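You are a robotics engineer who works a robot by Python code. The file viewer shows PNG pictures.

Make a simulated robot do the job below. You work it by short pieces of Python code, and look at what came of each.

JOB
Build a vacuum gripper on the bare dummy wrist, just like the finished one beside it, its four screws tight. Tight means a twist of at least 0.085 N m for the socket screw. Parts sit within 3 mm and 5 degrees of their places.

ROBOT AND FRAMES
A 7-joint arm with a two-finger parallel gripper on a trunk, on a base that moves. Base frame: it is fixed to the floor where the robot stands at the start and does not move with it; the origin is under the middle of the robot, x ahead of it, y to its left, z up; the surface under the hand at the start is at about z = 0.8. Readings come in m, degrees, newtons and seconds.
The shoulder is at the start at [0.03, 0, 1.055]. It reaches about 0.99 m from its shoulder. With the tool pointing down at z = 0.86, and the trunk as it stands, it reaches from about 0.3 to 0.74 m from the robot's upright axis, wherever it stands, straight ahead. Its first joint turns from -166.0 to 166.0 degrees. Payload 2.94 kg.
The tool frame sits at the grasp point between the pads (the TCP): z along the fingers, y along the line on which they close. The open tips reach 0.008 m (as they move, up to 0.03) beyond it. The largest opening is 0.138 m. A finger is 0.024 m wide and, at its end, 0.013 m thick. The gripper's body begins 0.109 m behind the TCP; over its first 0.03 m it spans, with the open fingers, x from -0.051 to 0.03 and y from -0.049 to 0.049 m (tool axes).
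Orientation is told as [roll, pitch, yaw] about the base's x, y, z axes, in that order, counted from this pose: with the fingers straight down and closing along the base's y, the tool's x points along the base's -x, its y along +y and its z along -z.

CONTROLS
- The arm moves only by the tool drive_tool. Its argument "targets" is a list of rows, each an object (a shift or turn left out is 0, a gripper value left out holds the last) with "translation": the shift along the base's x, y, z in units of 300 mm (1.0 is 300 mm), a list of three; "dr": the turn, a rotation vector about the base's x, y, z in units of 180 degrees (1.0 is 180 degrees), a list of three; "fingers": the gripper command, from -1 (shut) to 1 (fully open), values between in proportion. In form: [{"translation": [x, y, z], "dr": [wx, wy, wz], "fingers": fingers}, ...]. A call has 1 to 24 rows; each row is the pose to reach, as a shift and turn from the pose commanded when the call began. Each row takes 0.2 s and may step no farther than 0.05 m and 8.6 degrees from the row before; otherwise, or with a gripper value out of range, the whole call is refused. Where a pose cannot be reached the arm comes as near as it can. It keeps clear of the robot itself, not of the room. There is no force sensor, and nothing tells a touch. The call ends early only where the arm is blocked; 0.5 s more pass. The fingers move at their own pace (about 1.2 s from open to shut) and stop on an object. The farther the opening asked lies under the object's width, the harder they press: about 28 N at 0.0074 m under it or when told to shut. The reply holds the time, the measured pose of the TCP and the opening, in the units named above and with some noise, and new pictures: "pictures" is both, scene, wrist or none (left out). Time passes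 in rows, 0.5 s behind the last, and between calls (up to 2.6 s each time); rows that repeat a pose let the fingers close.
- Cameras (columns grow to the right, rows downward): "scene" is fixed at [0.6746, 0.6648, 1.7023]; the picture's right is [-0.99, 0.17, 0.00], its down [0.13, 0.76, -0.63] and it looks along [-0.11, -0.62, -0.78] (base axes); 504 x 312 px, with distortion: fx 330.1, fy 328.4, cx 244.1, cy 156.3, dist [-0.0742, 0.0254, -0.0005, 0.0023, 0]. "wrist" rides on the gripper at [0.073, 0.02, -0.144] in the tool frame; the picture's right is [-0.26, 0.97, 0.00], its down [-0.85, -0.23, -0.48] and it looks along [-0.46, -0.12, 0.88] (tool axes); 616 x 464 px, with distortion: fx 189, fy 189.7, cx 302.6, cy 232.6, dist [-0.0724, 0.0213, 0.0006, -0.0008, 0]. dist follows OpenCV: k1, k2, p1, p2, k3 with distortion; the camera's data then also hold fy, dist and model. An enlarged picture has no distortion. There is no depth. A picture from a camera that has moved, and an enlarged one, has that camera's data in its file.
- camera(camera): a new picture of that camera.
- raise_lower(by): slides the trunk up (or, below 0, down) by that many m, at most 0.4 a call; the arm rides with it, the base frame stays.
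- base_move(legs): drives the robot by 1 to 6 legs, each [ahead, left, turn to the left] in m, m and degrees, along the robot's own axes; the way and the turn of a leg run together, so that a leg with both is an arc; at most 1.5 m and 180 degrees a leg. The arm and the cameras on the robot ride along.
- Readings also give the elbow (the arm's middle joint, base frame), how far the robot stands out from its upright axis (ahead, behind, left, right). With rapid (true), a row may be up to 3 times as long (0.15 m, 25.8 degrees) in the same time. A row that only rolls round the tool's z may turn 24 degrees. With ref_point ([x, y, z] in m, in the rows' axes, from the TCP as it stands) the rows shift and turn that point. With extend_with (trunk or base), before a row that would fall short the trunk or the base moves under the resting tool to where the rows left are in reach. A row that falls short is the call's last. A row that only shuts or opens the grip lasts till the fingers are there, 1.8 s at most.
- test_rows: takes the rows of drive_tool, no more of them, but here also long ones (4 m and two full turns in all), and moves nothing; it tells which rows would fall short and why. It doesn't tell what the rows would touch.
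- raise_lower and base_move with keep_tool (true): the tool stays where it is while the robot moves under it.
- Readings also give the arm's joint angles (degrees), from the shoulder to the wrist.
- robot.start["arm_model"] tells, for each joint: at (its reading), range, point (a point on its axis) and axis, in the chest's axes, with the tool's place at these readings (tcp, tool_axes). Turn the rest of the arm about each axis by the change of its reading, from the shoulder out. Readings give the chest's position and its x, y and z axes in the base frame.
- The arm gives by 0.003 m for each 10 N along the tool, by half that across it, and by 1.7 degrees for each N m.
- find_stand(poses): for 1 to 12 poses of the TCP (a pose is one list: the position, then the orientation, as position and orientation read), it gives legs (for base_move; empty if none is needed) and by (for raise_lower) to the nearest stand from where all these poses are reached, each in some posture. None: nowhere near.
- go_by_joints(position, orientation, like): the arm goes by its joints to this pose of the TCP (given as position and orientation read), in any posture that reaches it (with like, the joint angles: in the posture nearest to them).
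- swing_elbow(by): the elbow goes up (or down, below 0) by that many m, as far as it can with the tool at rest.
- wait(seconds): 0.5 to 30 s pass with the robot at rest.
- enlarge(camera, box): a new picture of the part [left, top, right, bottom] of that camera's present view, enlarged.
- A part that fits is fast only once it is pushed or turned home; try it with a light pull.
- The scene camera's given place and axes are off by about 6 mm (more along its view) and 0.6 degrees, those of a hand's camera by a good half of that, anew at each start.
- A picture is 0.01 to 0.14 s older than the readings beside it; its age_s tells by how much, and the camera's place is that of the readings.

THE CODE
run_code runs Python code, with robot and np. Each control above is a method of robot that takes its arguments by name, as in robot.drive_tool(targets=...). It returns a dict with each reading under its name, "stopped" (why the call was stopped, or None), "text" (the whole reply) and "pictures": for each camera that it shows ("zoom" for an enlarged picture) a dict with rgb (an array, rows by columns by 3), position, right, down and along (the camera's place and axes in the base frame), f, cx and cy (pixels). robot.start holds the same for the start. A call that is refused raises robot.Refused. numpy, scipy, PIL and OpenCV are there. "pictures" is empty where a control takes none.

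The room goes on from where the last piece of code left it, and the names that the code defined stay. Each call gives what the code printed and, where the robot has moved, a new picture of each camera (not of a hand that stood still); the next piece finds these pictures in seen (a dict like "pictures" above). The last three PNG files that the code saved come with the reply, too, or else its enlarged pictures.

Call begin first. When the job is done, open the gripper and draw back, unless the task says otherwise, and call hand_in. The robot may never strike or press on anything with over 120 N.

Request:
begin()

```text
The code runs in /workdir/runs/start0.
clock: 0.0
position: [0.3911, 0.1837, 1.1676]
orientation: [0.0, -0.1, 0.1]
opening: 0.1381
joint angles: [4.9, 3.9, 34.1, 87.9, -2.2, 88.8, 29.2]
elbow: [0.0839, 0.0151, 1.4133]
trunk travel left (down, up): [-0.275, 0.179]
robot x, y, heading: [-0.0018, -0.0031, -0.1]
stands out: [0.442, 0.283, 0.283, 0.283]
chest position: [0.0001, 0.0001, 1.0548]
chest axes: [[1.0, 0.0, 0.0], [0.0, 1.0, 0.0], [0.0, 0.0, 1.0]]
at 0 s; pictures: scene, wrist
```

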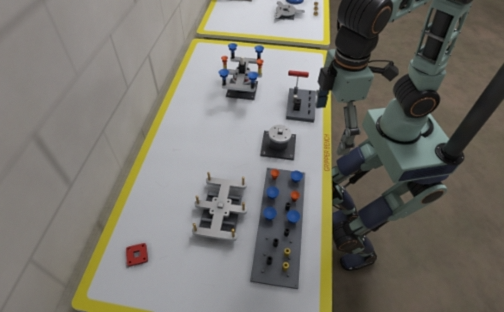

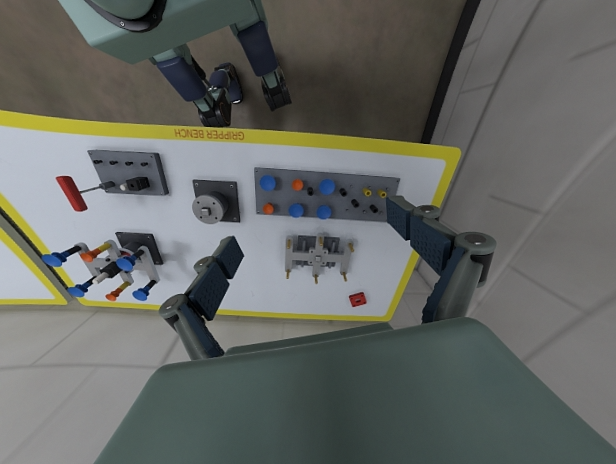

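```python
import numpy as np, cv2
from PIL import Image
print(robot.start.keys())
print(robot.start['text'])
print(robot.start['arm_model'])
for k,v in robot.start['pictures'].items():
    print(k,{a:b for a,b in v.items() if a!='rgb'})
r=robot.enlarge(camera='scene',box=[200,30,284,110])
r=robot.enlarge(camera='scene',box=[250,55,334,165])
r=robot.enlarge(camera='scene',box=[180,160,310,295])
```

```text
dict_keys(['stopped', 'text', 'clock', 'position', 'orientation', 'opening', 'joint angles', 'elbow', 'trunk travel left (down, up)', 'robot x, y, heading', 'stands out', 'chest position', 'chest axes', 'pictures', 'arm_model'])
clock: 0.0
position: [0.3911, 0.1837, 1.1676]
orientation: [0.0, -0.1, 0.1]
opening: 0.1381
joint angles: [4.9, 3.9, 34.1, 87.9, -2.2, 88.8, 29.2]
elbow: [0.0839, 0.0151, 1.4133]
trunk travel left (down, up): [-0.275, 0.179]
robot x, y, heading: [-0.0018, -0.0031, -0.1]
stands out: [0.442, 0.283, 0.283, 0.283]
chest position: [0.0001, 0.0001, 1.0548]
chest axes: [[1.0, 0.0, 0.0], [0.0, 1.0, 0.0], [0.0, 0.0, 1.0]]
{'at': [4.91, 3.94, 34.1, 87.88, -2.2, 88.84, 29.17], 'range': [[-164.0, 164.0], [-84.0, 118.0], [-147.0, 147.0], [2.0, 147.0], [-164.0, 164.0], [-115.0, 115.0], [-172.0, 172.0]], 'point': [[0.03, 0.0, -0.14], [0.03, 0.0, 0.0], [0.0374, -0.0006, 0.1077], [0.0844, 0.0146, 0.3572], [0.1834, 0.0683, 0.3891], [0.3912, 0.1843, 0.3844], [0.3912, 0.1843, 0.3144]], 'axis': [[0.0, 0.0, -1.0], [0.0855, 0.9963, 0.0], [0.0684, -0.0059, 0.9976], [-0.4864, 0.8729, 0.0385], [0.873, 0.4873, -0.02], [-0.4874, 0.8732, 0.0], [0.0002, 0.0001, -1.0]], 'slides': [False, False, False, False, False, False, False], 'tcp': [0.3913, 0.1844, 0.1124], 'tool_axes': [[-1.0, 0.0, -0.0002], [0.0, 1.0, 0.0001], [0.0002, 0.0001, -1.0]]}
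scene {'position': array([0.6746, 0.6648, 1.7023]), 'right': array([-0.9851,  0.172 ,  0.    ]), 'down': array([ 0.1335,  0.7644, -0.6308]), 'along': array([-0.1085, -0.6214, -0.776 ]), 'f': 330.1, 'cx': 244.1, 'cy': 156.3, 'fy': 328.4, 'dist': array([-0.0742,  0.0254, -0.0005,  0.0023,  0.    ]), 'model': 'radial', 'age_s': 0.024}
wrist {'position': array([0.319 , 0.2045, 1.3112]), 'right': array([ 2.624e-01,  9.650e-01, -6.000e-04]), 'down': array([ 0.8487, -0.2305,  0.476 ]), 'along': array([ 0.4592, -0.1254, -0.8794]), 'f': 189.0, 'cx': 302.6, 'cy': 232.6, 'fy': 189.7, 'dist': array([-0.0724,  0.0213,  0.0006, -0.0008,  0.    ]), 'model': 'radial', 'age_s': 0.026}
at 0 s; pictures: 002_zoom.png, 003_zoom.png, 004_zoom.png
```

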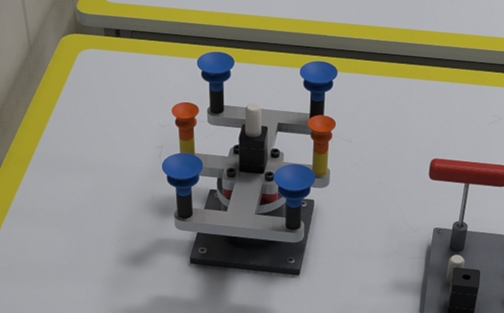

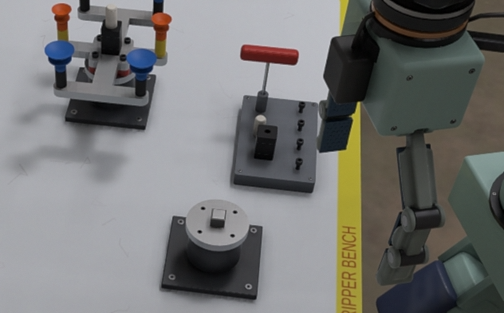

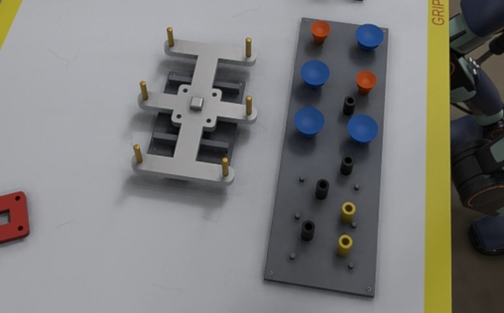

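```python
r=robot.enlarge(camera='wrist',box=[35,215,175,320])
print({a:b for a,b in r['pictures']['zoom'].items() if a!='rgb'}, r['pictures']['zoom']['rgb'].shape)
r=robot.enlarge(camera='wrist',box=[45,130,185,235])
r=robot.enlarge(camera='wrist',box=[245,160,405,320])
```

```text
{'position': array([0.319 , 0.2045, 1.3112]), 'right': array([ 2.624e-01,  9.650e-01, -6.000e-04]), 'down': array([ 0.8487, -0.2305,  0.476 ]), 'along': array([ 0.4592, -0.1254, -0.8794]), 'f': 771.8, 'cx': 1152.3, 'cy': 80.8, 'age_s': 0.026} (462, 616, 3)
at 0 s; pictures: 005_zoom.png, 006_zoom.png, 007_zoom.png
```

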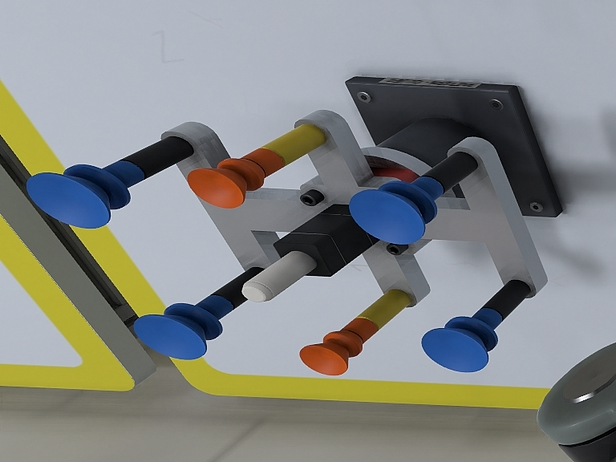

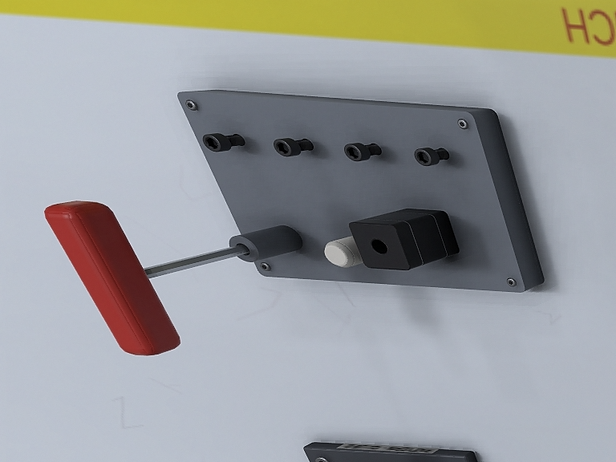

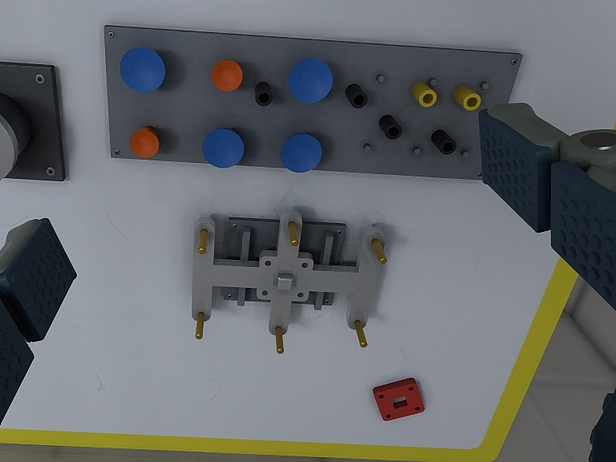

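```python
import time, pickle
lib = r'''
import numpy as np, cv2, time
from PIL import Image
from scipy.spatial.transform import Rotation as Rot
R0=np.array([[-1.,0,0],[0,1,0],[0,0,-1]])
def Rof(o): return Rot.from_euler('xyz',o,degrees=True).as_matrix()@R0
def oof(R): return Rot.from_matrix(R@R0.T).as_euler('xyz',degrees=True)
def Kd(p):
    K=np.array([[p['f'],0,p['cx']],[0,p.get('fy',p['f']),p['cy']],[0,0,1.]])
    return K,np.array(p.get('dist',np.zeros(5)),float)
def Rc(p):
    M=np.array([p['right'],p['down'],p['along']],float)
    u,s,vt=np.linalg.svd(M); return u@vt
def ray(p,uv):
    K,d=Kd(p)
    x=cv2.undistortPointsIter(np.array(uv,float).reshape(1,1,2),K,d,None,None,(3,100,1e-9)).ravel()
    v=Rc(p).T@np.array([x[0],x[1],1]); return np.array(p['position'],float),v/np.linalg.norm(v)
def onz(p,uv,z):
    o,v=ray(p,uv); return o+v*(z-o[2])/v[2]
def proj(p,X):
    K,d=Kd(p); X=np.array(X,float).reshape(-1,3)
    Y=(X-p['position'])@Rc(p).T
    return cv2.projectPoints(Y,np.zeros(3),np.zeros(3),K,d)[0].reshape(-1,2)
def tri(obs):
    A=np.zeros((3,3));b=np.zeros(3);rs=[ray(p,uv) for p,uv in obs]
    for o,v in rs:
        M=np.eye(3)-np.outer(v,v);A+=M;b+=M@o
    X=np.linalg.solve(A,b)
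    return X,[float(np.linalg.norm(np.cross(X-o,v))) for o,v in rs]
'''
open('lib.py','w').write(lib); exec(lib)
np.set_printoptions(precision=4,suppress=True,linewidth=160)
S=robot.start['pictures']['scene'];W=robot.start['pictures']['wrist']
for n,a,b in [('red',(136,254),(357.5,299)),('wristtop',(280,133),(205,212)),('frame',(220,204),(318.5,258)),('Thandle',(298,74),(71,193)),('blue1',(297,176),(267,183)),('yel',(286,265),(383,194)),('silencer top',(242,62),(98,280))]:
    print(n,tri([(S,a),(W,b)]))
```

```text
red (array([0.9119, 0.2562, 0.8117]), [0.003852209405594344, 0.0038522094055945554])
wristtop (array([ 0.4226, -0.0728,  0.8833]), [0.0013988591603095368, 0.0013988591603095043])
frame (array([0.6558, 0.159 , 0.8548]), [0.004578259690899243, 0.004578259690899274])
Thandle (array([ 0.29  , -0.3296,  0.9185]), [0.002284994085823023, 0.0022849940858229276])
blue1 (array([0.4041, 0.091 , 0.8503]), [0.00022843046735509316, 0.0002284304673550035])
yel (array([0.509 , 0.3662, 0.8445]), [0.0007736661002314539, 0.0007736661002314399])
silencer top (array([ 0.4975, -0.3958,  0.9587]), [0.002680654416442993, 0.0026806544164430816])
at 0 s; pictures: none, as the robot has not moved
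```

```python
lib2=r'''
def ortho(p,z,x0,x1,y0,y1,res,grid=None):
    # image: up = +x, left = +y
    xs=np.arange(x1,x0,-res);ys=np.arange(y1,y0,-res)
    X,Y=np.meshgrid(xs,ys,indexing='ij')
    P=np.stack([X,Y,np.full_like(X,z)],-1).reshape(-1,3)
    uv=proj(p,P).reshape(len(xs),len(ys),2).astype(np.float32)
    im=cv2.remap(np.ascontiguousarray(p['rgb']),uv[...,0],uv[...,1],cv2.INTER_CUBIC)
    if grid:
        im=im.copy()
        for x in np.arange(np.ceil(x0/grid)*grid,x1,grid):
            r=int(round((x1-x)/res));cv2.line(im,(0,r),(im.shape[1],r),(0,255,0),1);cv2.putText(im,'%.3f'%x,(2,r-2),0,0.4,(255,0,255),1)
        for y in np.arange(np.ceil(y0/grid)*grid,y1,grid):
            c=int(round((y1-y)/res));cv2.line(im,(c,0),(c,im.shape[0]),(0,255,0),1);cv2.putText(im,'%.3f'%y,(c+2,12),0,0.4,(255,0,255),1)
    return im
def save(im,n): Image.fromarray(im).save(n+'.png')
'''
open('lib.py','a').write(lib2); exec(lib2)
save(ortho(S,0.8,0.1,1.1,-0.7,0.6,0.0013,0.1),'oS')
save(ortho(W,0.8,0.1,1.1,-0.7,0.6,0.0013,0.1),'oW')
```

```text
at 0 s; pictures: oS.png, oW.png
```

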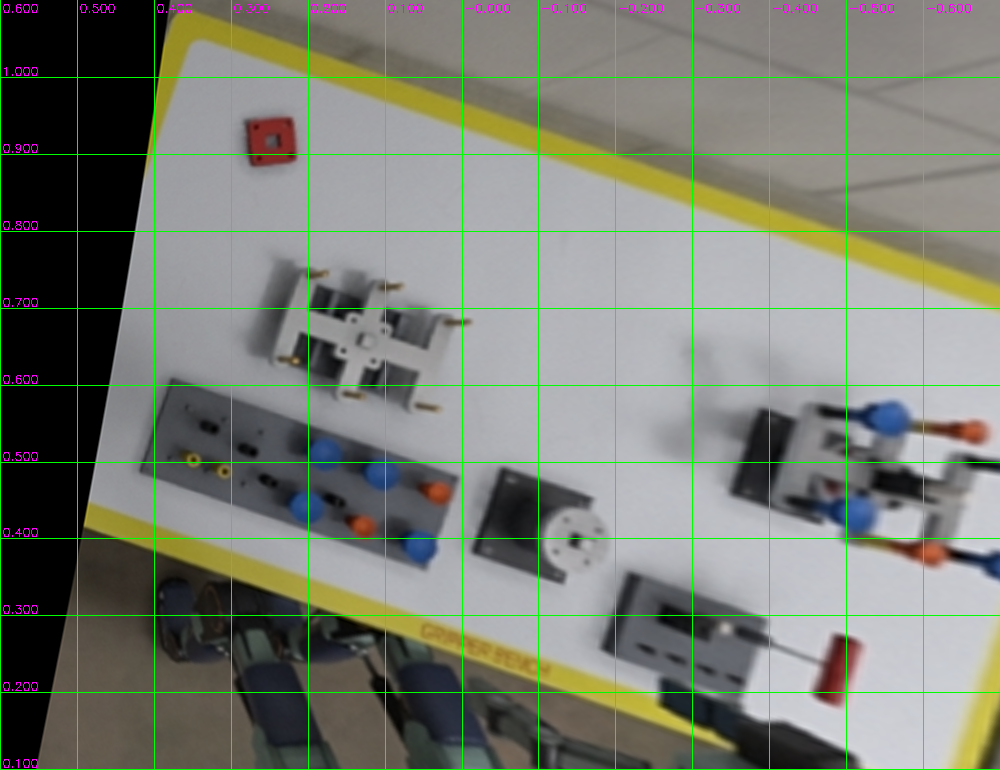

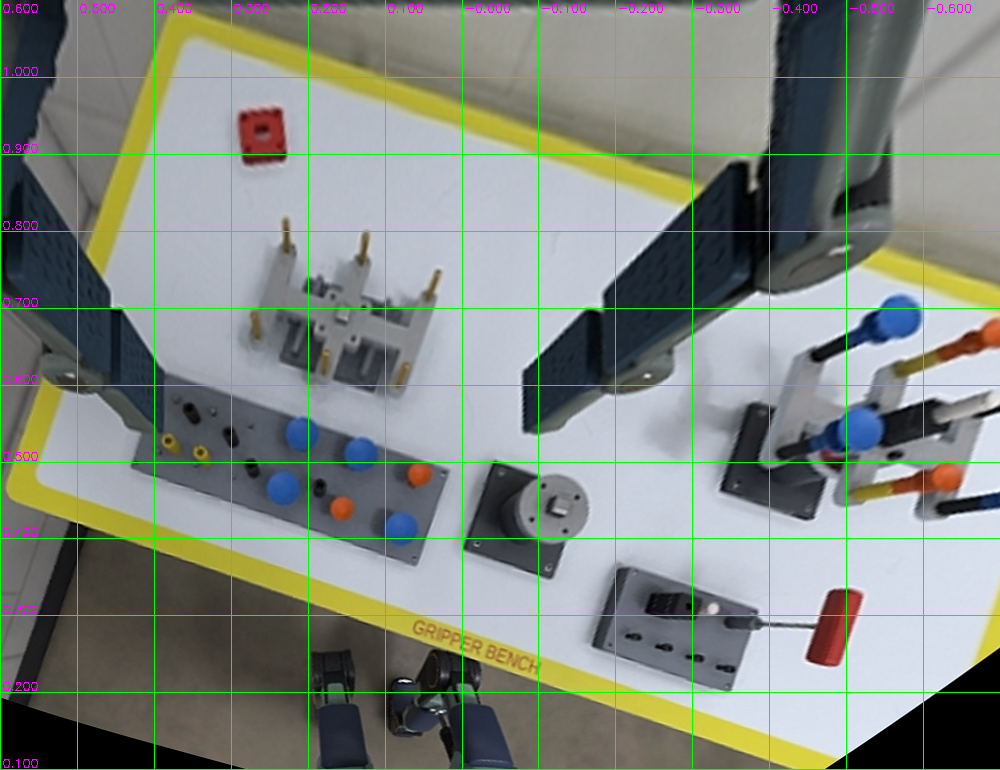

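```python
lib3=r'''
ST={'p':None,'R':None,'g':1.0,'last':None}
def sync(r):
    ST['p']=np.array(r['position'],float);ST['R']=Rof(r['orientation']);ST['last']=r
def show(r):
    print('pos',np.array(r['position']),'ori',r['orientation'],'open',r['opening'],'q',r['joint angles'],'stop',r['stopped'])
def rows_to(p,R,g=None,step=0.04,astep=7.5,p0=None,Rs=None):
    p0=ST['p'] if p0 is None else p0; Rs=ST['R'] if Rs is None else Rs
    d=np.array(p)-p0; w=Rot.from_matrix(R@Rs.T).as_rotvec()
    n=int(max(1,np.ceil(np.linalg.norm(d)/step-1e-9),np.ceil(np.degrees(np.linalg.norm(w))/astep-1e-9)))
    return [(p0+d*(i+1)/n,Rot.from_rotvec(w*(i+1)/n).as_matrix()@Rs,g) for i in range(n)]
def fmt(path):
    T=[]
    for p,R,g in path:
        row={'translation':[float(x) for x in (p-ST['p'])/0.3],'dr':[float(x) for x in Rot.from_matrix(R@ST['R'].T).as_rotvec()/np.pi]}
        if g is not None: row['fingers']=float(g)
        T.append(row)
    return T
def run(path,pictures='none',**kw):
    r=None
    while path:
        ch=path[:24]
        # keep each call's turn under 170 degrees
        for i,(p,R,g) in enumerate(ch):
            if np.linalg.norm(Rot.from_matrix(R@ST['R'].T).as_rotvec())>np.radians(170): ch=ch[:i];break
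        path=path[len(ch):]
        r=robot.drive_tool(targets=fmt(ch),pictures=pictures if not path else 'none',**kw)
        ST['p']=np.array(ch[-1][0]);ST['R']=ch[-1][1];ST['last']=r
        for _,_,g in ch:
            if g is not None: ST['g']=g
        if r['stopped']:
            print('STOPPED:',r['text']); sync(r); return r
    return r
def go(p=None,o=None,g=None,step=0.04,astep=7.5,hold=0,pictures='none',R=None,**kw):
    p=ST['p'] if p is None else np.array(p,float)
    if R is None: R=ST['R'] if o is None else Rof(o)
    path=rows_to(p,R,g,step,astep); path+= [path[-1]]*hold
    return run(path,pictures,**kw)
def rel(d,**kw): return go(ST['p']+np.array(d,float),**kw)
def gw(w): return float(np.clip(w/0.138*2-1,-1,1))
def grip(w,hold=0): return go(g=gw(w),hold=hold)
def test(p,o):
    return robot.test_rows(targets=fmt([(np.array(p,float),Rof(o),None)]))['text']
'''
open('lib.py','a').write(lib3); exec(lib3)
sync(robot.start)
for i in range(4):
    r=robot.wait(seconds=0.5); print(r['position'],r['orientation'],r['opening'],r['joint angles'])
print(r['text'])
r=robot.camera(camera='wrist');print(r.keys(), r['text'])
print(test([0.915,0.25,0.81],[0,0,0]))
print(robot.find_stand(poses=[[0.915,0.25,0.81,0,0,0]])['text'])
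print(test([0.45,-0.36,1.05],[0,0,-17]))
```

```text
[0.3911, 0.1838, 1.1675] [0.0, -0.1, 0.1] 0.1381 [4.9, 3.9, 34.1, 87.9, -2.2, 88.8, 29.2]
[0.3911, 0.1837, 1.1676] [0.0, -0.1, 0.1] 0.1381 [4.9, 3.9, 34.1, 87.9, -2.2, 88.8, 29.2]
[0.3911, 0.1837, 1.1676] [0.0, -0.1, 0.1] 0.1381 [4.9, 3.9, 34.1, 87.9, -2.2, 88.8, 29.2]
[0.3911, 0.1838, 1.1676] [0.0, -0.1, 0.1] 0.1381 [4.9, 3.9, 34.1, 87.9, -2.2, 88.8, 29.2]
clock: 2.0
position: [0.3911, 0.1838, 1.1676]
orientation: [0.0, -0.1, 0.1]
opening: 0.1381
joint angles: [4.9, 3.9, 34.1, 87.9, -2.2, 88.8, 29.2]
elbow: [0.0839, 0.0151, 1.4133]
trunk travel left (down, up): [-0.275, 0.179]
robot x, y, heading: [-0.0018, -0.0031, -0.1]
stands out: [0.442, 0.283, 0.283, 0.283]
chest position: [0.0001, 0.0001, 1.0548]
chest axes: [[1.0, 0.0, 0.0], [0.0, 1.0, 0.0], [0.0, 0.0, 1.0]]
dict_keys(['stopped', 'text', 'taken', 'pictures']) taken
would fall short: row 1 (row 1: the arm is stretched; short by 0.282 m and 0.0 degrees; no clear posture reaches the last pose from here; it does with the base 0.3 m ahead and 0.0 to the left; with extend_with the robot looks for a place from which the rows are in reach)
legs: [[0.375, 0.15, 0.0]]
by: -0.2
every row is in reach
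at 2 s; pictures: scene, wrist
```

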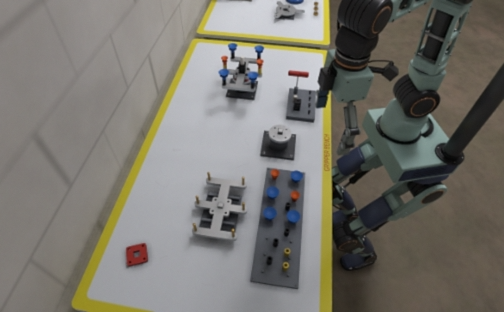

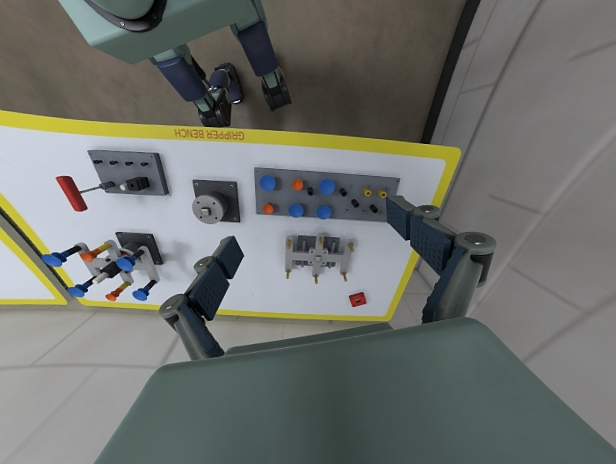

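```python
r=go([0.45,-0.36,1.15],[0,0,-17.5]);show(r)
r=go([0.47,-0.38,1.04],[0,0,-17.5],hold=1,pictures='both');show(r)
PICS={}
def snap(name=None,box=None,cam='wrist'):
    if box is None: p=robot.camera(camera=cam)['pictures'][cam]
    else: p=robot.enlarge(camera=cam,box=[float(b) for b in box])['pictures']['zoom']
    p=dict(p); p['tcp']=np.array(ST['last']['position']);p['ori']=np.array(ST['last']['orientation']);p['cam']=cam
    if name: PICS[name]=p
    return p
p=snap('model1',[200,140,420,305])
```

```text
pos [ 0.453  -0.3579  1.15  ] ori [0.0, 0.0, -17.6] open 0.1381 q [41.9, 30.1, 3.2, 53.5, -1.6, 96.4, -21.7] stop None
pos [ 0.4702 -0.3775  1.0397] ori [0.0, 0.0, -17.6] open 0.1381 q [42.2, 33.9, 2.6, 65.5, -1.5, 80.6, -22.2] stop None
at 7 s; pictures: scene, wrist, 019_zoom.png
```

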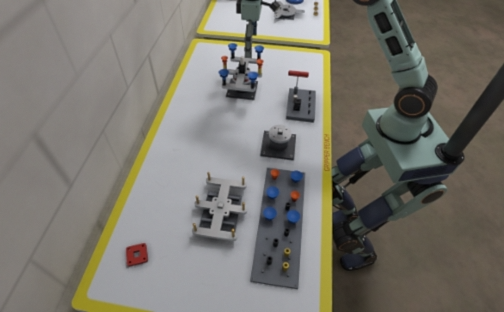

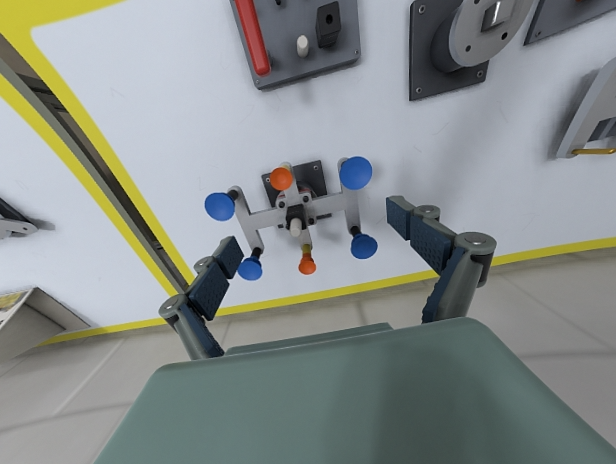

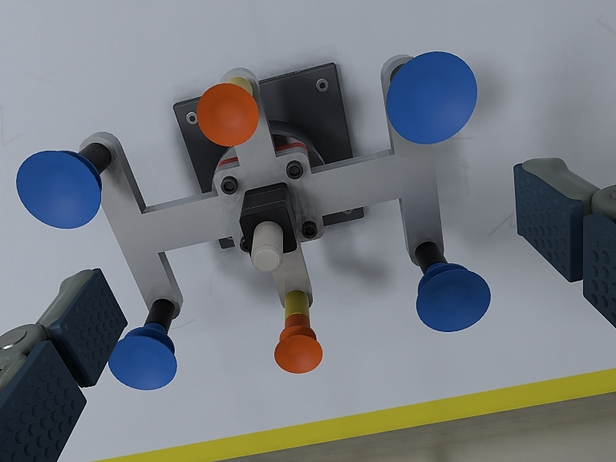

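```python
lib4=r'''
PICS=globals().get('PICS',{})
def snap(name=None,box=None,cam='wrist'):
    if box is None: p=robot.camera(camera=cam)['pictures'][cam]
    else: p=robot.enlarge(camera=cam,box=[int(round(b)) for b in box])['pictures']['zoom']
    p=dict(p); p['tcp']=np.array(ST['last']['position']);p['ori']=np.array(ST['last']['orientation']);p['cam']=cam
    if name: PICS[name]=p
    return p
def zoomat(X,w=104,name=None,cam='wrist',full=None):
    f=full if full is not None else snap(None,None,cam)
    H,W_=f['rgb'].shape[:2]
    u,v=proj(f,X)[0]; h=w*H/W_
    l=np.clip(u-w/2,0,W_-w);t=np.clip(v-h/2,0,H-h)
    return snap(name,[l,t,l+w,t+h],cam)
'''
open('lib.py','a').write(lib4); exec(lib4)
M=np.array([0.4975,-0.3958,0.90])
p=zoomat(M,80,'model1c');save(p['rgb'],'a')
r=go([0.47,-0.28,1.04],[-20,0,-17.5],hold=2);show(r)
p=zoomat(M,170,'model2');save(p['rgb'],'b')
r=go([0.40,-0.37,1.05],[0,-15,-17.5],hold=2);show(r)
p=zoomat(M,150,'model3');save(p['rgb'],'c')
print(r['text'])
```

```text
pos [ 0.4697 -0.2814  1.0414] ori [-19.9, 0.2, -17.8] open 0.1381 q [21.7, 21.4, -0.9, 87.5, -20.9, 70.7, 2.2] stop None
pos [ 0.3999 -0.3686  1.0493] ori [0.2, -15.1, -17.6] open 0.1381 q [47.4, 13.9, -1.9, 95.4, 9.9, 58.2, -35.9] stop None
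clock: 9.0
position: [0.3999, -0.3686, 1.0493]
orientation: [0.2, -15.1, -17.6]
opening: 0.1381
joint angles: [47.4, 13.9, -1.9, 95.4, 9.9, 58.2, -35.9]
elbow: [0.1098, -0.0879, 1.3973]
joints allow a turn about the tool's z of: [220.0, -140.0]
trunk travel left (down, up): [-0.275, 0.179]
robot x, y, heading: [-0.0018, -0.0031, -0.1]
stands out: [0.438, 0.283, 0.283, 0.454]
chest position: [0.0001, 0.0, 1.0546]
chest axes: [[1.0, 0.0, 0.0001], [0.0, 1.0, 0.0001], [-0.0001, -0.0001, 1.0]]
at 9 s; pictures: scene, wrist, a.png, b.png, c.png
```

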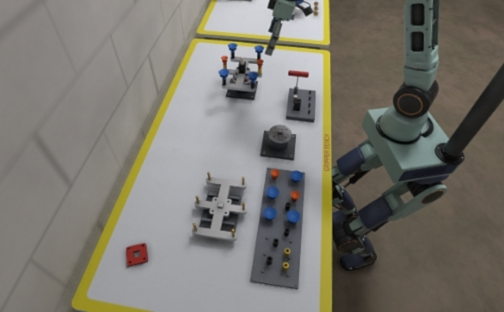

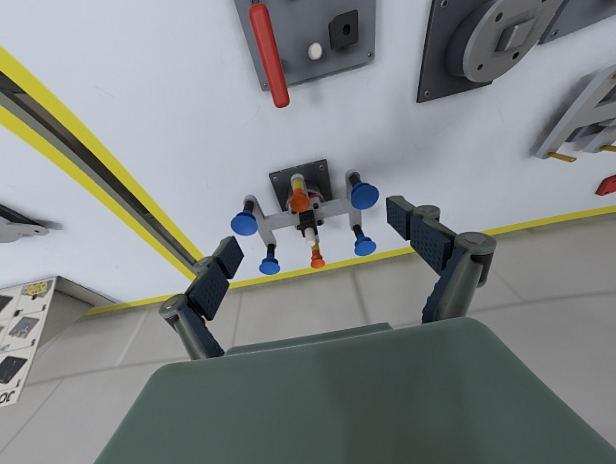

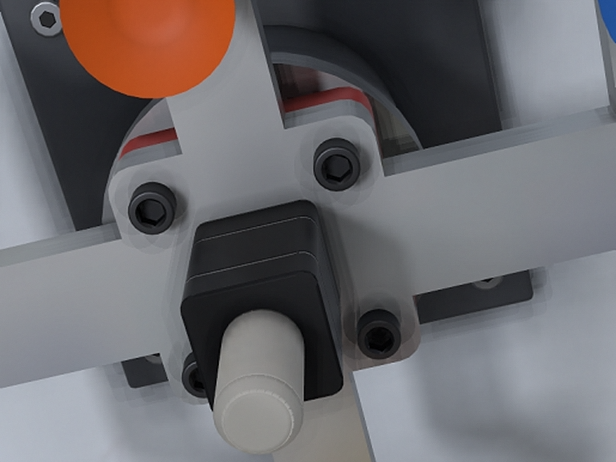

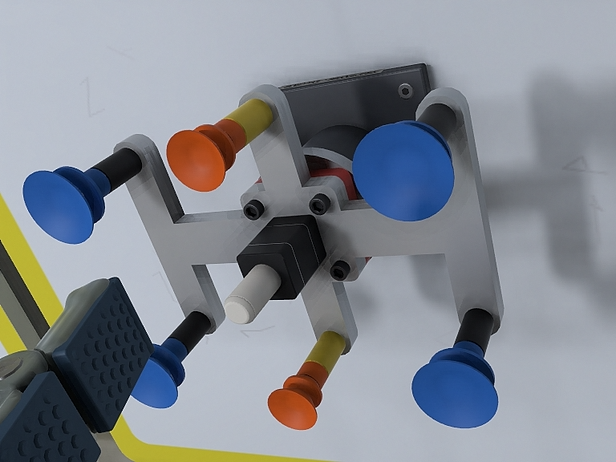

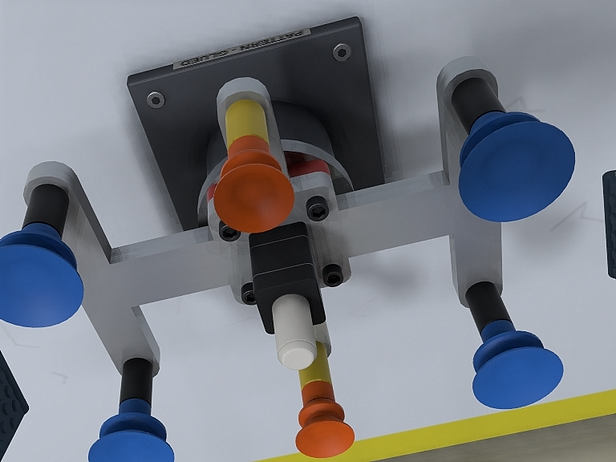

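```python
WR=np.array([0.4226,-0.0728,0.87])
r=go([0.42,-0.073,1.05],[0,0,-17.5]);
r=go([0.42,-0.073,0.93],[0,0,-17.5],hold=3);show(r)
p=zoomat(WR,170,'w1');save(p['rgb'],'a')
p=zoomat(WR+[0,0,0.01],90,'w1c');save(p['rgb'],'b')
r=go([0.42,-0.073,0.93],[0,0,72.5],hold=3);show(r)
p=zoomat(WR,170,'w2');save(p['rgb'],'c')
p=zoomat(WR+[0,0,0.01],90,'w2c')
print(r['text'])
```

```text
pos [ 0.4208 -0.0718  0.9301] ori [-0.2, -0.2, -17.8] open 0.1381 q [20.3, 12.0, 11.2, 118.1, -3.3, 50.2, 10.6] stop None
pos [ 0.4215 -0.0715  0.9295] ori [-0.2, 0.1, 72.6] open 0.1381 q [33.8, 13.1, 26.2, 118.2, -7.7, 50.3, -75.9] stop None
clock: 15.6
position: [0.4215, -0.0715, 0.9295]
orientation: [-0.2, 0.1, 72.6]
opening: 0.1381
joint angles: [33.8, 13.1, 26.2, 118.2, -7.7, 50.3, -75.9]
elbow: [0.1314, -0.0478, 1.3997]
joints allow a turn about the tool's z of: [260.0, -150.0]
trunk travel left (down, up): [-0.275, 0.179]
robot x, y, heading: [-0.0018, -0.0031, -0.1]
stands out: [0.512, 0.283, 0.283, 0.283]
chest position: [0.0001, 0.0001, 1.0553]
chest axes: [[1.0, 0.0, 0.0], [0.0, 1.0, 0.0], [0.0, 0.0, 1.0]]
at 16 s; pictures: scene, wrist, a.png, b.png, c.png
```

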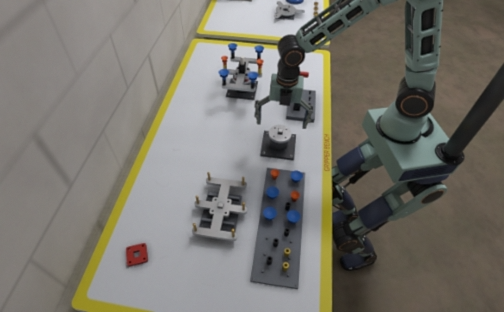

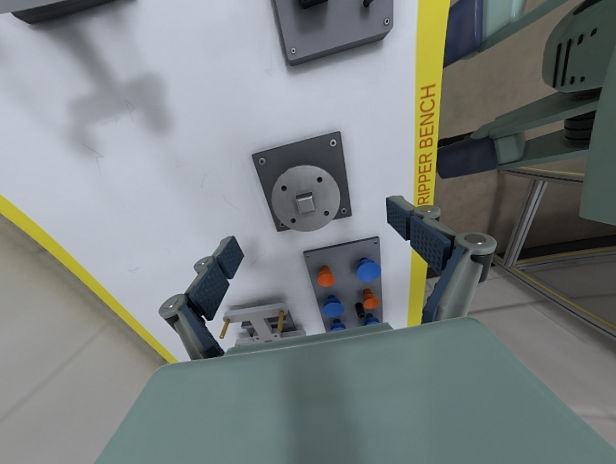

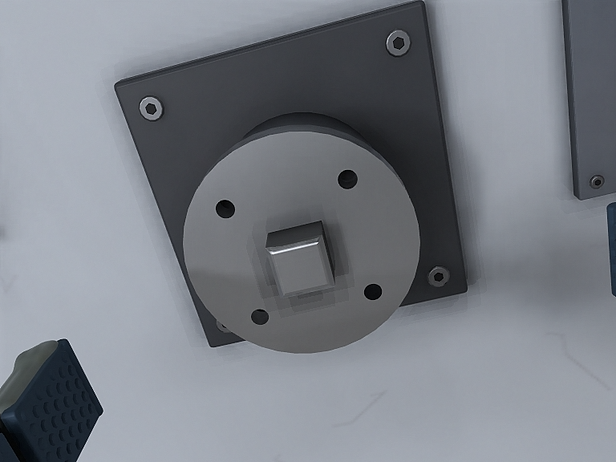

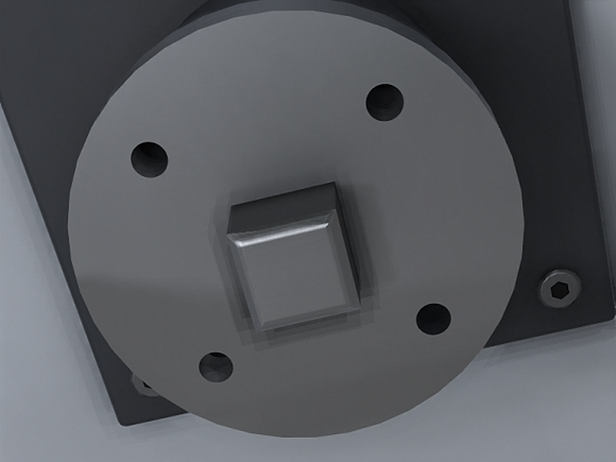

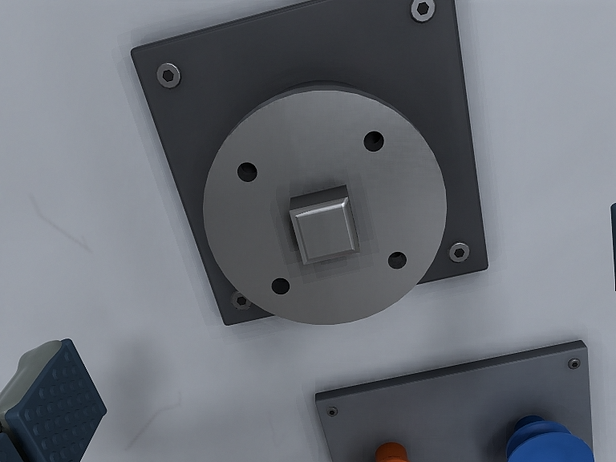

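```python
views=[([0.42,-0.073,0.93],[0,0,130]),([0.42,-0.073,1.0],[0,0,30]),([0.45,-0.04,0.93],[0,0,-17.5]),([0.41,-0.10,0.94],[0,18,-17.5]),([0.42,-0.073,0.92],[0,0,-60]),([0.42,-0.073,0.93],[0,0,-107.5])]
for i,(p_,o_) in enumerate(views):
    r=go(p_,o_,hold=4);show(r)
    p=zoomat(WR,170,'w%d'%(i+3))
    p=zoomat(WR+[0,0,0.01],104,'w%dc'%(i+3))
ims=[PICS['w%dc'%i]['rgb'] for i in range(3,9)]
ims=[cv2.resize(i,(462,348)) for i in ims]
save(np.vstack([np.hstack(ims[:3]),np.hstack(ims[3:])]),'a')
```

```text
pos [ 0.4199 -0.0731  0.9301] ori [-0.2, 0.1, 130.0] open 0.1381 q [41.1, 13.8, 34.3, 118.4, -10.1, 50.4, -130.9] stop None
pos [ 0.4201 -0.0735  1.    ] ori [-0.2, 0.0, 29.8] open 0.1381 q [30.9, 6.7, 22.0, 112.3, -3.0, 61.4, -37.5] stop None
pos [ 0.4493 -0.0397  0.9275] ori [0.0, 0.2, -17.7] open 0.1381 q [23.0, 16.1, 20.4, 113.5, -7.0, 51.7, 18.6] stop None
pos [ 0.4092 -0.0974  0.9396] ori [0.0, 18.1, -17.6] open 0.1381 q [28.8, 23.7, 17.4, 102.8, -5.3, 72.7, 8.4] stop None
pos [ 0.4229 -0.0721  0.9191] ori [0.0, -0.1, -60.1] open 0.1381 q [20.2, 13.2, 11.0, 118.6, -3.4, 48.6, 52.9] stop None
pos [ 0.4209 -0.0713  0.931 ] ori [-0.1, 0.0, -107.7] open 0.1381 q [14.0, 11.8, 3.8, 118.1, -0.9, 50.2, 98.0] stop None
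at 30 s; pictures: scene, wrist, a.png
```

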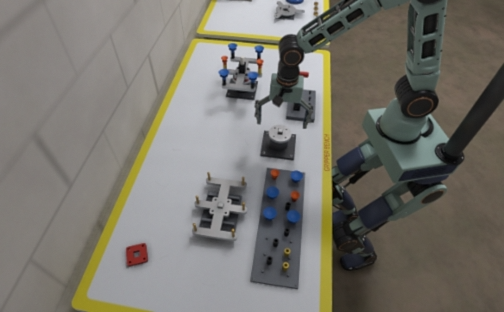

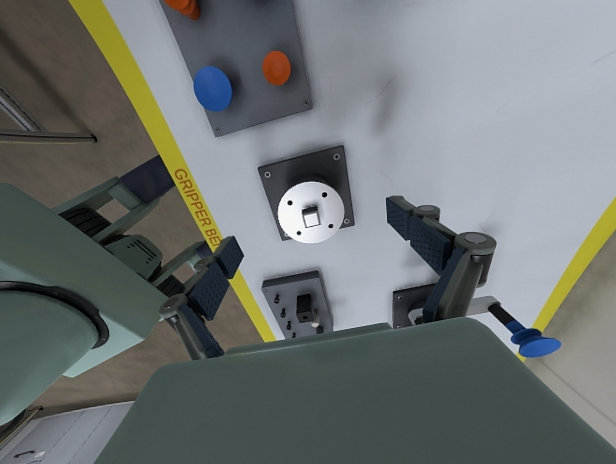

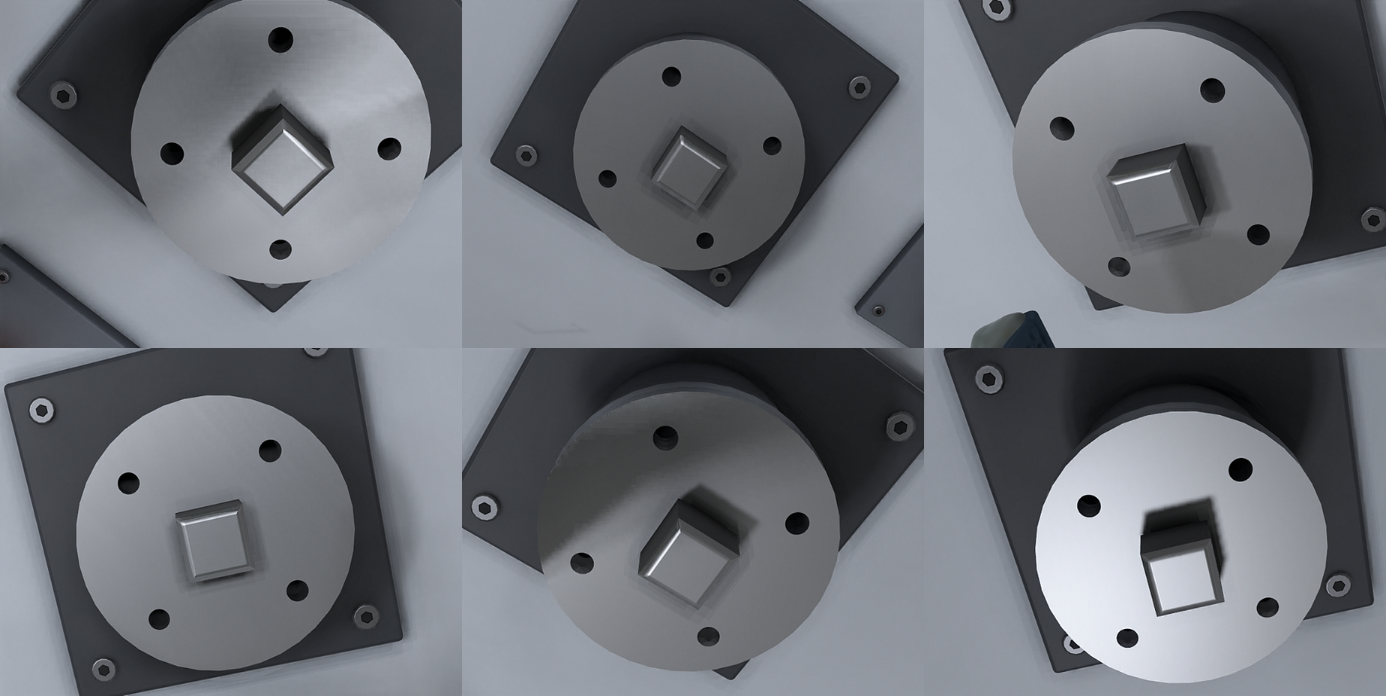

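```python
from scipy.optimize import least_squares
from scipy import ndimage as ndi
lib5=r'''
from scipy.optimize import least_squares
from scipy import ndimage as ndi
def edgefit(gray,c,r,sign=1,n=48,span=0.45):
    # refine a round edge near radius r about c; sign=+1: dark inside, bright outside
    g=ndi.gaussian_filter(gray.astype(float),0.8);c=np.array(c,float)
    for it in range(3):
        pts=[]
        for a in np.linspace(0,2*np.pi,n,endpoint=False):
            rs=np.arange(r*(1-span),r*(1+span),0.2);d=np.array([np.cos(a),np.sin(a)])
            v=ndi.map_coordinates(g,[c[1]+rs*d[1],c[0]+rs*d[0]],order=1);dv=np.gradient(v)*sign if sign else np.abs(np.gradient(v))
            pts.append(c+d*rs[np.argmax(dv)])
        pts=np.array(pts,np.float32)
        for k in range(3):
            (cx,cy),(a,b),th=cv2.fitEllipse(pts)
            t=np.radians(th);Q=(pts-[cx,cy])@np.array([[np.cos(t),-np.sin(t)],[np.sin(t),np.cos(t)]])
            e=np.abs(np.hypot(Q[:,0]/(a/2),Q[:,1]/(b/2))-1)*r
            keep=e<max(0.4,2.5*np.median(e))
            if keep.sum()>=12: pts=pts[keep]
        c=np.array([cx,cy]);r=(a+b)/4
    return c,r,float(np.median(e))
def gray(p): return cv2.cvtColor(np.ascontiguousarray(p['rgb']),cv2.COLOR_RGB2GRAY)
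'''
open('lib.py','a').write(lib5); exec(lib5)
# first guess from two views
p1,p2=PICS['w1'],PICS['w2']
H=[]
for a,b in [((225,209),(374,141)),((347,179),(397,260)),((373,292),(280,286)),((260,317),(247,172))]:
    for bb in [(247,172),(374,141),(397,260),(280,286)]:
        X,e=tri([(p1,a),(p2,bb)])
        if e[0]<0.004: print(a,bb,X,e)
```

```text
(225, 209) (397, 260) [ 0.3933 -0.0733  0.9249] [0.0036056515769043, 0.0036056515769041066]
(347, 179) (247, 172) [ 0.4641 -0.0709  0.6955] [0.0036223611218457953, 0.0036223611218456965]
(260, 317) (280, 286) [ 0.4209 -0.0829  0.925 ] [0.003471819919008022, 0.003471819919008]
at 30 s; pictures: none, as the robot has not moved
```

```python
for n,pts in [('w1',[(225,209),(347,179),(373,292),(260,317)]),('w2',[(247,172),(374,141),(397,260),(280,286)])]:
    print(n,PICS[n]['position'],PICS[n]['tcp'],PICS[n]['f'],PICS[n]['cx'],PICS[n]['cy'])
    for z in (0.86,0.87):
        print(z,[onz(PICS[n],q,z)[:2] for q in pts])
```

```text
w1 [ 0.3592 -0.0297  1.074 ] [ 0.4208 -0.0718  0.9301] 664.7 309.6 328.1
0.86 [array([ 0.4029, -0.0927]), array([ 0.4164, -0.0532]), array([ 0.4562, -0.0667]), array([ 0.4426, -0.1062])]
0.87 [array([ 0.4009, -0.0897]), array([ 0.4137, -0.0521]), array([ 0.4517, -0.065 ]), array([ 0.4387, -0.1027])]
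w2 [ 0.3807 -0.1352  1.0743] [ 0.4215 -0.0715  0.9295] 665.1 313.4 328.0
0.86 [array([ 0.43  , -0.0985]), array([ 0.3902, -0.0848]), array([ 0.4039, -0.0453]), array([ 0.4436, -0.059 ])]
0.87 [array([ 0.4277, -0.1002]), array([ 0.3898, -0.0872]), array([ 0.4028, -0.0495]), array([ 0.4407, -0.0625])]
at 30 s; pictures: none, as the robot has not moved
```

```python
def holes_in(p,z=0.87,c0=(0.42,-0.075)):
    g=gray(p);gs=ndi.gaussian_filter(g.astype(float),1)
    d=np.linalg.norm(np.array([*c0,z])-p['position']); r=0.0032*p['f']/d
    # dark disc vs ring
    yy,xx=np.mgrid[-int(2*r):int(2*r)+1,-int(2*r):int(2*r)+1];rr=np.hypot(xx,yy)
    k=((rr>1.2*r)&(rr<1.7*r))*1.;k/=k.sum();k2=(rr<0.8*r)*1.;k2/=k2.sum()
    lg=np.log(gs+10);resp=cv2.filter2D(lg,-1,k-k2)
    mx=(resp==ndi.maximum_filter(resp,size=int(4*r)))
    ys,xs=np.nonzero(mx);out={}
    for x,y in sorted(zip(xs,ys),key=lambda t:-resp[t[1],t[0]])[:8]:
        X=onz(p,(x,y),z);v=X[:2]-c0
        if 0.017<np.linalg.norm(v)<0.04:
            idx=int(np.round((np.degrees(np.arctan2(v[1],v[0]))-26)/90))%4
            if idx not in out:
                c,rad,e=edgefit(g,(x,y),r);out[idx]=(c,rad,e)
    return out
OBS=[]
for i in range(1,9):
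    for s in ('','c'):
        n='w%d%s'%(i,s);o=holes_in(PICS[n])
        print(n,{k:(np.round(v[0],1).tolist(),round(v[1],1),round(v[2],2)) for k,v in sorted(o.items())})
        for k,v in o.items(): OBS.append((n,k,v[0]))
```

```text
w1 {0: ([372.6, 291.5], 8.5, 0.09), 1: ([347.2, 178.9], 9.7, 0.1), 2: ([224.9, 208.7], 9.4, 0.12), 3: ([259.5, 316.6], 8.3, 0.11)}
w1c {0: ([433.0, 318.7], 16.5, 0.11), 1: ([384.4, 102.2], 18.8, 0.09), 2: ([149.0, 159.4], 18.2, 0.11), 3: ([215.6, 366.9], 16.0, 0.13)}
w2 {0: ([280.1, 285.7], 8.6, 0.09), 1: ([396.8, 260.0], 8.9, 0.06), 2: ([373.3, 141.0], 10.1, 0.11), 3: ([246.9, 171.7], 9.8, 0.09)}
w2c {0: ([255.1, 311.0], 16.6, 0.09), 1: ([479.1, 261.3], 17.2, 0.14), 2: ([434.1, 33.1], 19.6, 0.1), 3: ([191.2, 92.0], 18.9, 0.09)}
w3 {0: ([259.8, 229.3], 9.2, 0.14), 1: ([347.4, 306.4], 8.4, 0.1), 2: ([435.5, 225.4], 9.2, 0.08), 3: ([347.5, 137.6], 10.2, 0.11)}
w3c {0: ([229.0, 203.7], 15.4, 0.11), 1: ([373.6, 331.0], 14.1, 0.09), 2: ([518.8, 197.3], 15.4, 0.12), 3: ([373.8, 52.7], 16.9, 0.1)}
w4 {0: ([316.7, 294.6], 6.6, 0.15), 1: ([370.5, 219.0], 7.3, 0.09), 2: ([289.9, 163.6], 7.7, 0.09), 3: ([238.6, 245.2], 7.1, 0.08)}
w4c {0: ([323.7, 319.1], 11.2, 0.1), 1: ([413.2, 193.4], 12.2, 0.11), 2: ([279.0, 101.4], 13.0, 0.07), 3: ([193.6, 237.0], 11.8, 0.08)}
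w5 {0: ([386.9, 292.3], 8.6, 0.13), 1: ([350.2, 177.1], 9.8, 0.08), 2: ([229.5, 207.6], 9.6, 0.08), 3: ([275.2, 317.9], 8.4, 0.08)}
w5c {0: ([445.5, 311.2], 14.5, 0.12), 1: ([384.3, 119.8], 16.5, 0.1), 2: ([183.8, 170.3], 16.0, 0.1), 3: ([259.8, 353.8], 14.1, 0.13)}
w6 {0: ([358.4, 292.7], 8.7, 0.12), 1: ([336.3, 179.8], 9.1, 0.1), 2: ([221.4, 206.1], 8.8, 0.12), 3: ([246.3, 315.9], 8.4, 0.09)}
w6c {0: ([396.3, 321.7], 14.4, 0.08), 1: ([359.8, 136.1], 15.0, 0.13), 2: ([170.9, 179.3], 14.5, 0.08), 3: ([211.9, 359.9], 13.9, 0.1)}
w7 {0: ([391.5, 246.3], 9.3, 0.14), 1: ([284.7, 177.5], 10.1, 0.13), 2: ([217.1, 278.4], 9.0, 0.12), 3: ([319.4, 337.7], 8.4, 0.11)}
w7c {0: ([446.6, 232.6], 15.5, 0.11), 1: ([271.0, 119.3], 16.7, 0.06), 2: ([159.7, 285.4], 15.0, 0.11), 3: ([328.1, 383.0], 13.9, 0.12)}
w8 {0: ([375.7, 202.0], 9.4, 0.1), 2: ([285.0, 336.6], 8.1, 0.09), 3: ([354.2, 272.3], 11.5, 0.28)}
w8c {0: ([421.7, 161.1], 15.9, 0.09), 2: ([270.9, 384.9], 13.6, 0.09), 3: ([386.7, 277.5], 21.0, 1.18)}
at 30 s; pictures: none, as the robot has not moved
```

```python
OBS2=[o for o in OBS if not(o[0].startswith('w8') and o[1]==3)]
lib6=r'''
CAL=globals().get('CAL',np.zeros(6))
def corr(p,c=None):
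    c=CAL if c is None else c
    if p.get('cam')!='wrist' or p.get('corr'): return p
    q=dict(p);R=Rc(p)
    q['position']=np.array(p['position'])+R.T@c[:3]
    R2=Rot.from_rotvec(c[3:6]).as_matrix()@R
    q['right'],q['down'],q['along']=R2;q['corr']=True
    return q
'''
open('lib.py','a').write(lib6); exec(lib6)
def res(x):
    out=[]
    for n,k,uv in OBS2:
        p=corr(PICS[n],x[:6]);X=x[6+3*k:9+3*k]
        out+=list((proj(p,X)[0]-uv)/p['f']*np.linalg.norm(X-p['position'])*1000)
    return np.array(out)
x0=np.r_[np.zeros(6),np.array([[0.42+0.028*np.cos(np.radians(26+90*k)),-0.075+0.028*np.sin(np.radians(26+90*k)),0.87] for k in range(4)]).ravel()]
s=least_squares(res,x0,x_scale=1e-3);print(s.x[:3]*1000,np.degrees(s.x[3:6]));print(s.x[6:].reshape(4,3));e=res(s.x).reshape(-1,2);print(np.sqrt((e**2).mean()))
for n in sorted(set(o[0] for o in OBS2)): print(n,e[[o[0]==n for o in OBS2]].mean(0))
print(np.sqrt(np.diag(np.linalg.inv(s.jac.T@s.jac)))[:9]*np.sqrt((e**2).mean()))
```

```text
[-4.9202 -4.5579 -4.443 ] [-0.0694  0.3739 -0.4873]
[[ 0.445  -0.0688  0.8641]
 [ 0.4062 -0.0549  0.8638]
 [ 0.3924 -0.0938  0.864 ]
 [ 0.4314 -0.1076  0.8634]]
0.5198599400619375
w1 [-1.0008 -0.7253]
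w1c [-1.0252 -0.7547]
w2 [-0.4289  0.2173]
w2c [-0.478   0.1822]
w3 [0.5001 0.4262]
w3c [0.4508 0.383 ]
w4 [0.2384 0.1396]
w4c [0.1336 0.0975]
w5 [-0.0502  0.106 ]
w5c [-0.135   0.0191]
w6 [-0.0459  0.0091]
w6c [-0.0645  0.0087]
w7 [1.0783 0.3472]
w7c [1.0744 0.3262]
w8 [-0.2283 -0.7644]
w8c [-0.2416 -0.8163]
[0.0008 0.0008 0.0008 0.0029 0.0035 0.0038 0.0002 0.0002 0.001 ]
at 30 s; pictures: none, as the robot has not moved
```

```python
CAL=s.x[:6].copy();HW=s.x[6:].reshape(4,3).copy();WC=HW.mean(0);print(WC)
def meas_w(name=None):
    p=zoomat(WC,104,name);pc=corr(p);g=gray(p);out=[];uvs=[]
    for X in HW:
        uv=proj(pc,X)[0];r=0.0031*p['f']/np.linalg.norm(X-pc['position'])
        c,_,_=edgefit(g,uv,r);out.append(onz(pc,c,WC[2]));uvs.append(c)
    out=np.array(out);a=out-out.mean(0);b=HW-WC
    th=np.degrees(np.arctan2((b[:,0]*a[:,1]-b[:,1]*a[:,0]).sum(),(a[:,:2]*b[:,:2]).sum()))
    if name:
        for k in range(4): OBS2.append((name,k,uvs[k]))
    return (out.mean(0)-WC)[:2]*1000,round(th,2),round(np.linalg.norm(a[:,:2])/np.linalg.norm(b[:,:2]),4)
P0=np.array([0.42,-0.08,0.93]);O0=np.array([0,0,-17.5])
go(P0,O0,hold=3)
i=0
for d,do in [([0.02,0,0],[0,0,0]),([-0.02,0,0],[0,0,0]),([0,0.02,0],[0,0,0]),([0,-0.02,0],[0,0,0]),([0,0,0.03],[0,0,0]),([0,0,-0.02],[0,0,0]),([0,0,0],[0,0,10]),([0,0,0],[0,0,-10]),([0,0,0],[5,0,0]),([0,0,0],[-5,0,0])]:
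    go(P0+d,O0+do);r=go(P0,O0,hold=3);i+=1
    print(d,do,(np.array(r['position'])-P0)*1000,r['orientation'],r['joint angles'],meas_w('r%d'%i))
r=robot.wait(seconds=3);print((np.array(r['position'])-P0)*1000,r['orientation'],meas_w())
```

```text
[ 0.4187 -0.0813  0.8638]
[0.02, 0, 0] [0, 0, 0] [-1.2 -1.6  0.9] [0.0, 0.0, -17.6] [26.8, 12.0, 16.6, 118.1, -4.3, 50.5, 9.8] (array([-0.3286,  0.2964]), np.float64(-0.1), np.float64(0.9993))
[-0.02, 0, 0] [0, 0, 0] [-0.6  2.3  2.2] [-0.1, 0.1, -17.6] [26.3, 12.0, 16.5, 118.0, -4.3, 50.6, 10.2] (array([0.1087, 0.4837]), np.float64(-0.09), np.float64(1.003))
[0, 0.02, 0] [0, 0, 0] [-2.7  0.5  0.5] [0.2, 0.1, -17.6] [26.2, 12.0, 16.2, 118.4, -4.2, 50.2, 10.0] (array([ 0.3092, -0.0635]), np.float64(-0.05), np.float64(1.0014))
[0, -0.02, 0] [0, 0, 0] [ 0.6  0.8 -0.6] [0.1, 0.0, -17.6] [25.9, 12.2, 15.9, 118.1, -4.3, 50.3, 10.0] (array([ 1.5368, -0.6678]), np.float64(0.08), np.float64(1.0036))
[0, 0, 0.03] [0, 0, 0] [-2.3  0.6 -1.2] [0.1, 0.1, -17.6] [25.6, 12.1, 15.5, 118.4, -4.2, 50.0, 9.9] (array([1.2866, 0.2553]), np.float64(0.04), np.float64(1.0061))
[0, 0, -0.02] [0, 0, 0] [-1.6  0.6  1.1] [0.1, 0.0, -17.6] [25.3, 12.1, 15.3, 118.2, -4.1, 50.2, 9.9] (array([ 0.4279, -0.3923]), np.float64(-0.01), np.float64(1.0034))
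[0, 0, 0] [0, 0, 10] [ 0.8 -0.1 -0.9] [0.1, 0.0, -17.6] [25.1, 12.3, 14.9, 118.0, -4.0, 50.2, 9.6] (array([ 1.4299, -0.2491]), np.float64(-0.01), np.float64(1.0021))
[0, 0, 0] [0, 0, -10] [-0.7  1.6 -0.1] [0.1, 0.1, -17.5] [24.6, 12.4, 14.6, 117.8, -3.9, 50.4, 9.8] (array([0.4672, 0.1856]), np.float64(-0.07), np.float64(1.0024))
[0, 0, 0] [5, 0, 0] [-0.4  0.5 -0.8] [0.2, 0.1, -17.7] [24.6, 12.4, 14.5, 117.9, -3.8, 50.2, 9.7] (array([ 0.4858, -0.1311]), np.float64(0.01), np.float64(1.0035))
[0, 0, 0] [-5, 0, 0] [-0.7 -0.3 -1.7] [0.2, 0.3, -17.7] [24.5, 12.4, 14.3, 118.0, -3.7, 50.2, 9.6] (array([0.1352, 0.3618]), np.float64(-0.01), np.float64(0.9988))
[-0.6 -0.3 -1.7] [0.1, 0.3, -17.8] (array([0.1562, 0.3227]), np.float64(-0.03), np.float64(0.9986))
at 52 s; pictures: scene, wrist, 109_zoom.png, 113_zoom.png, 116_zoom.png
```

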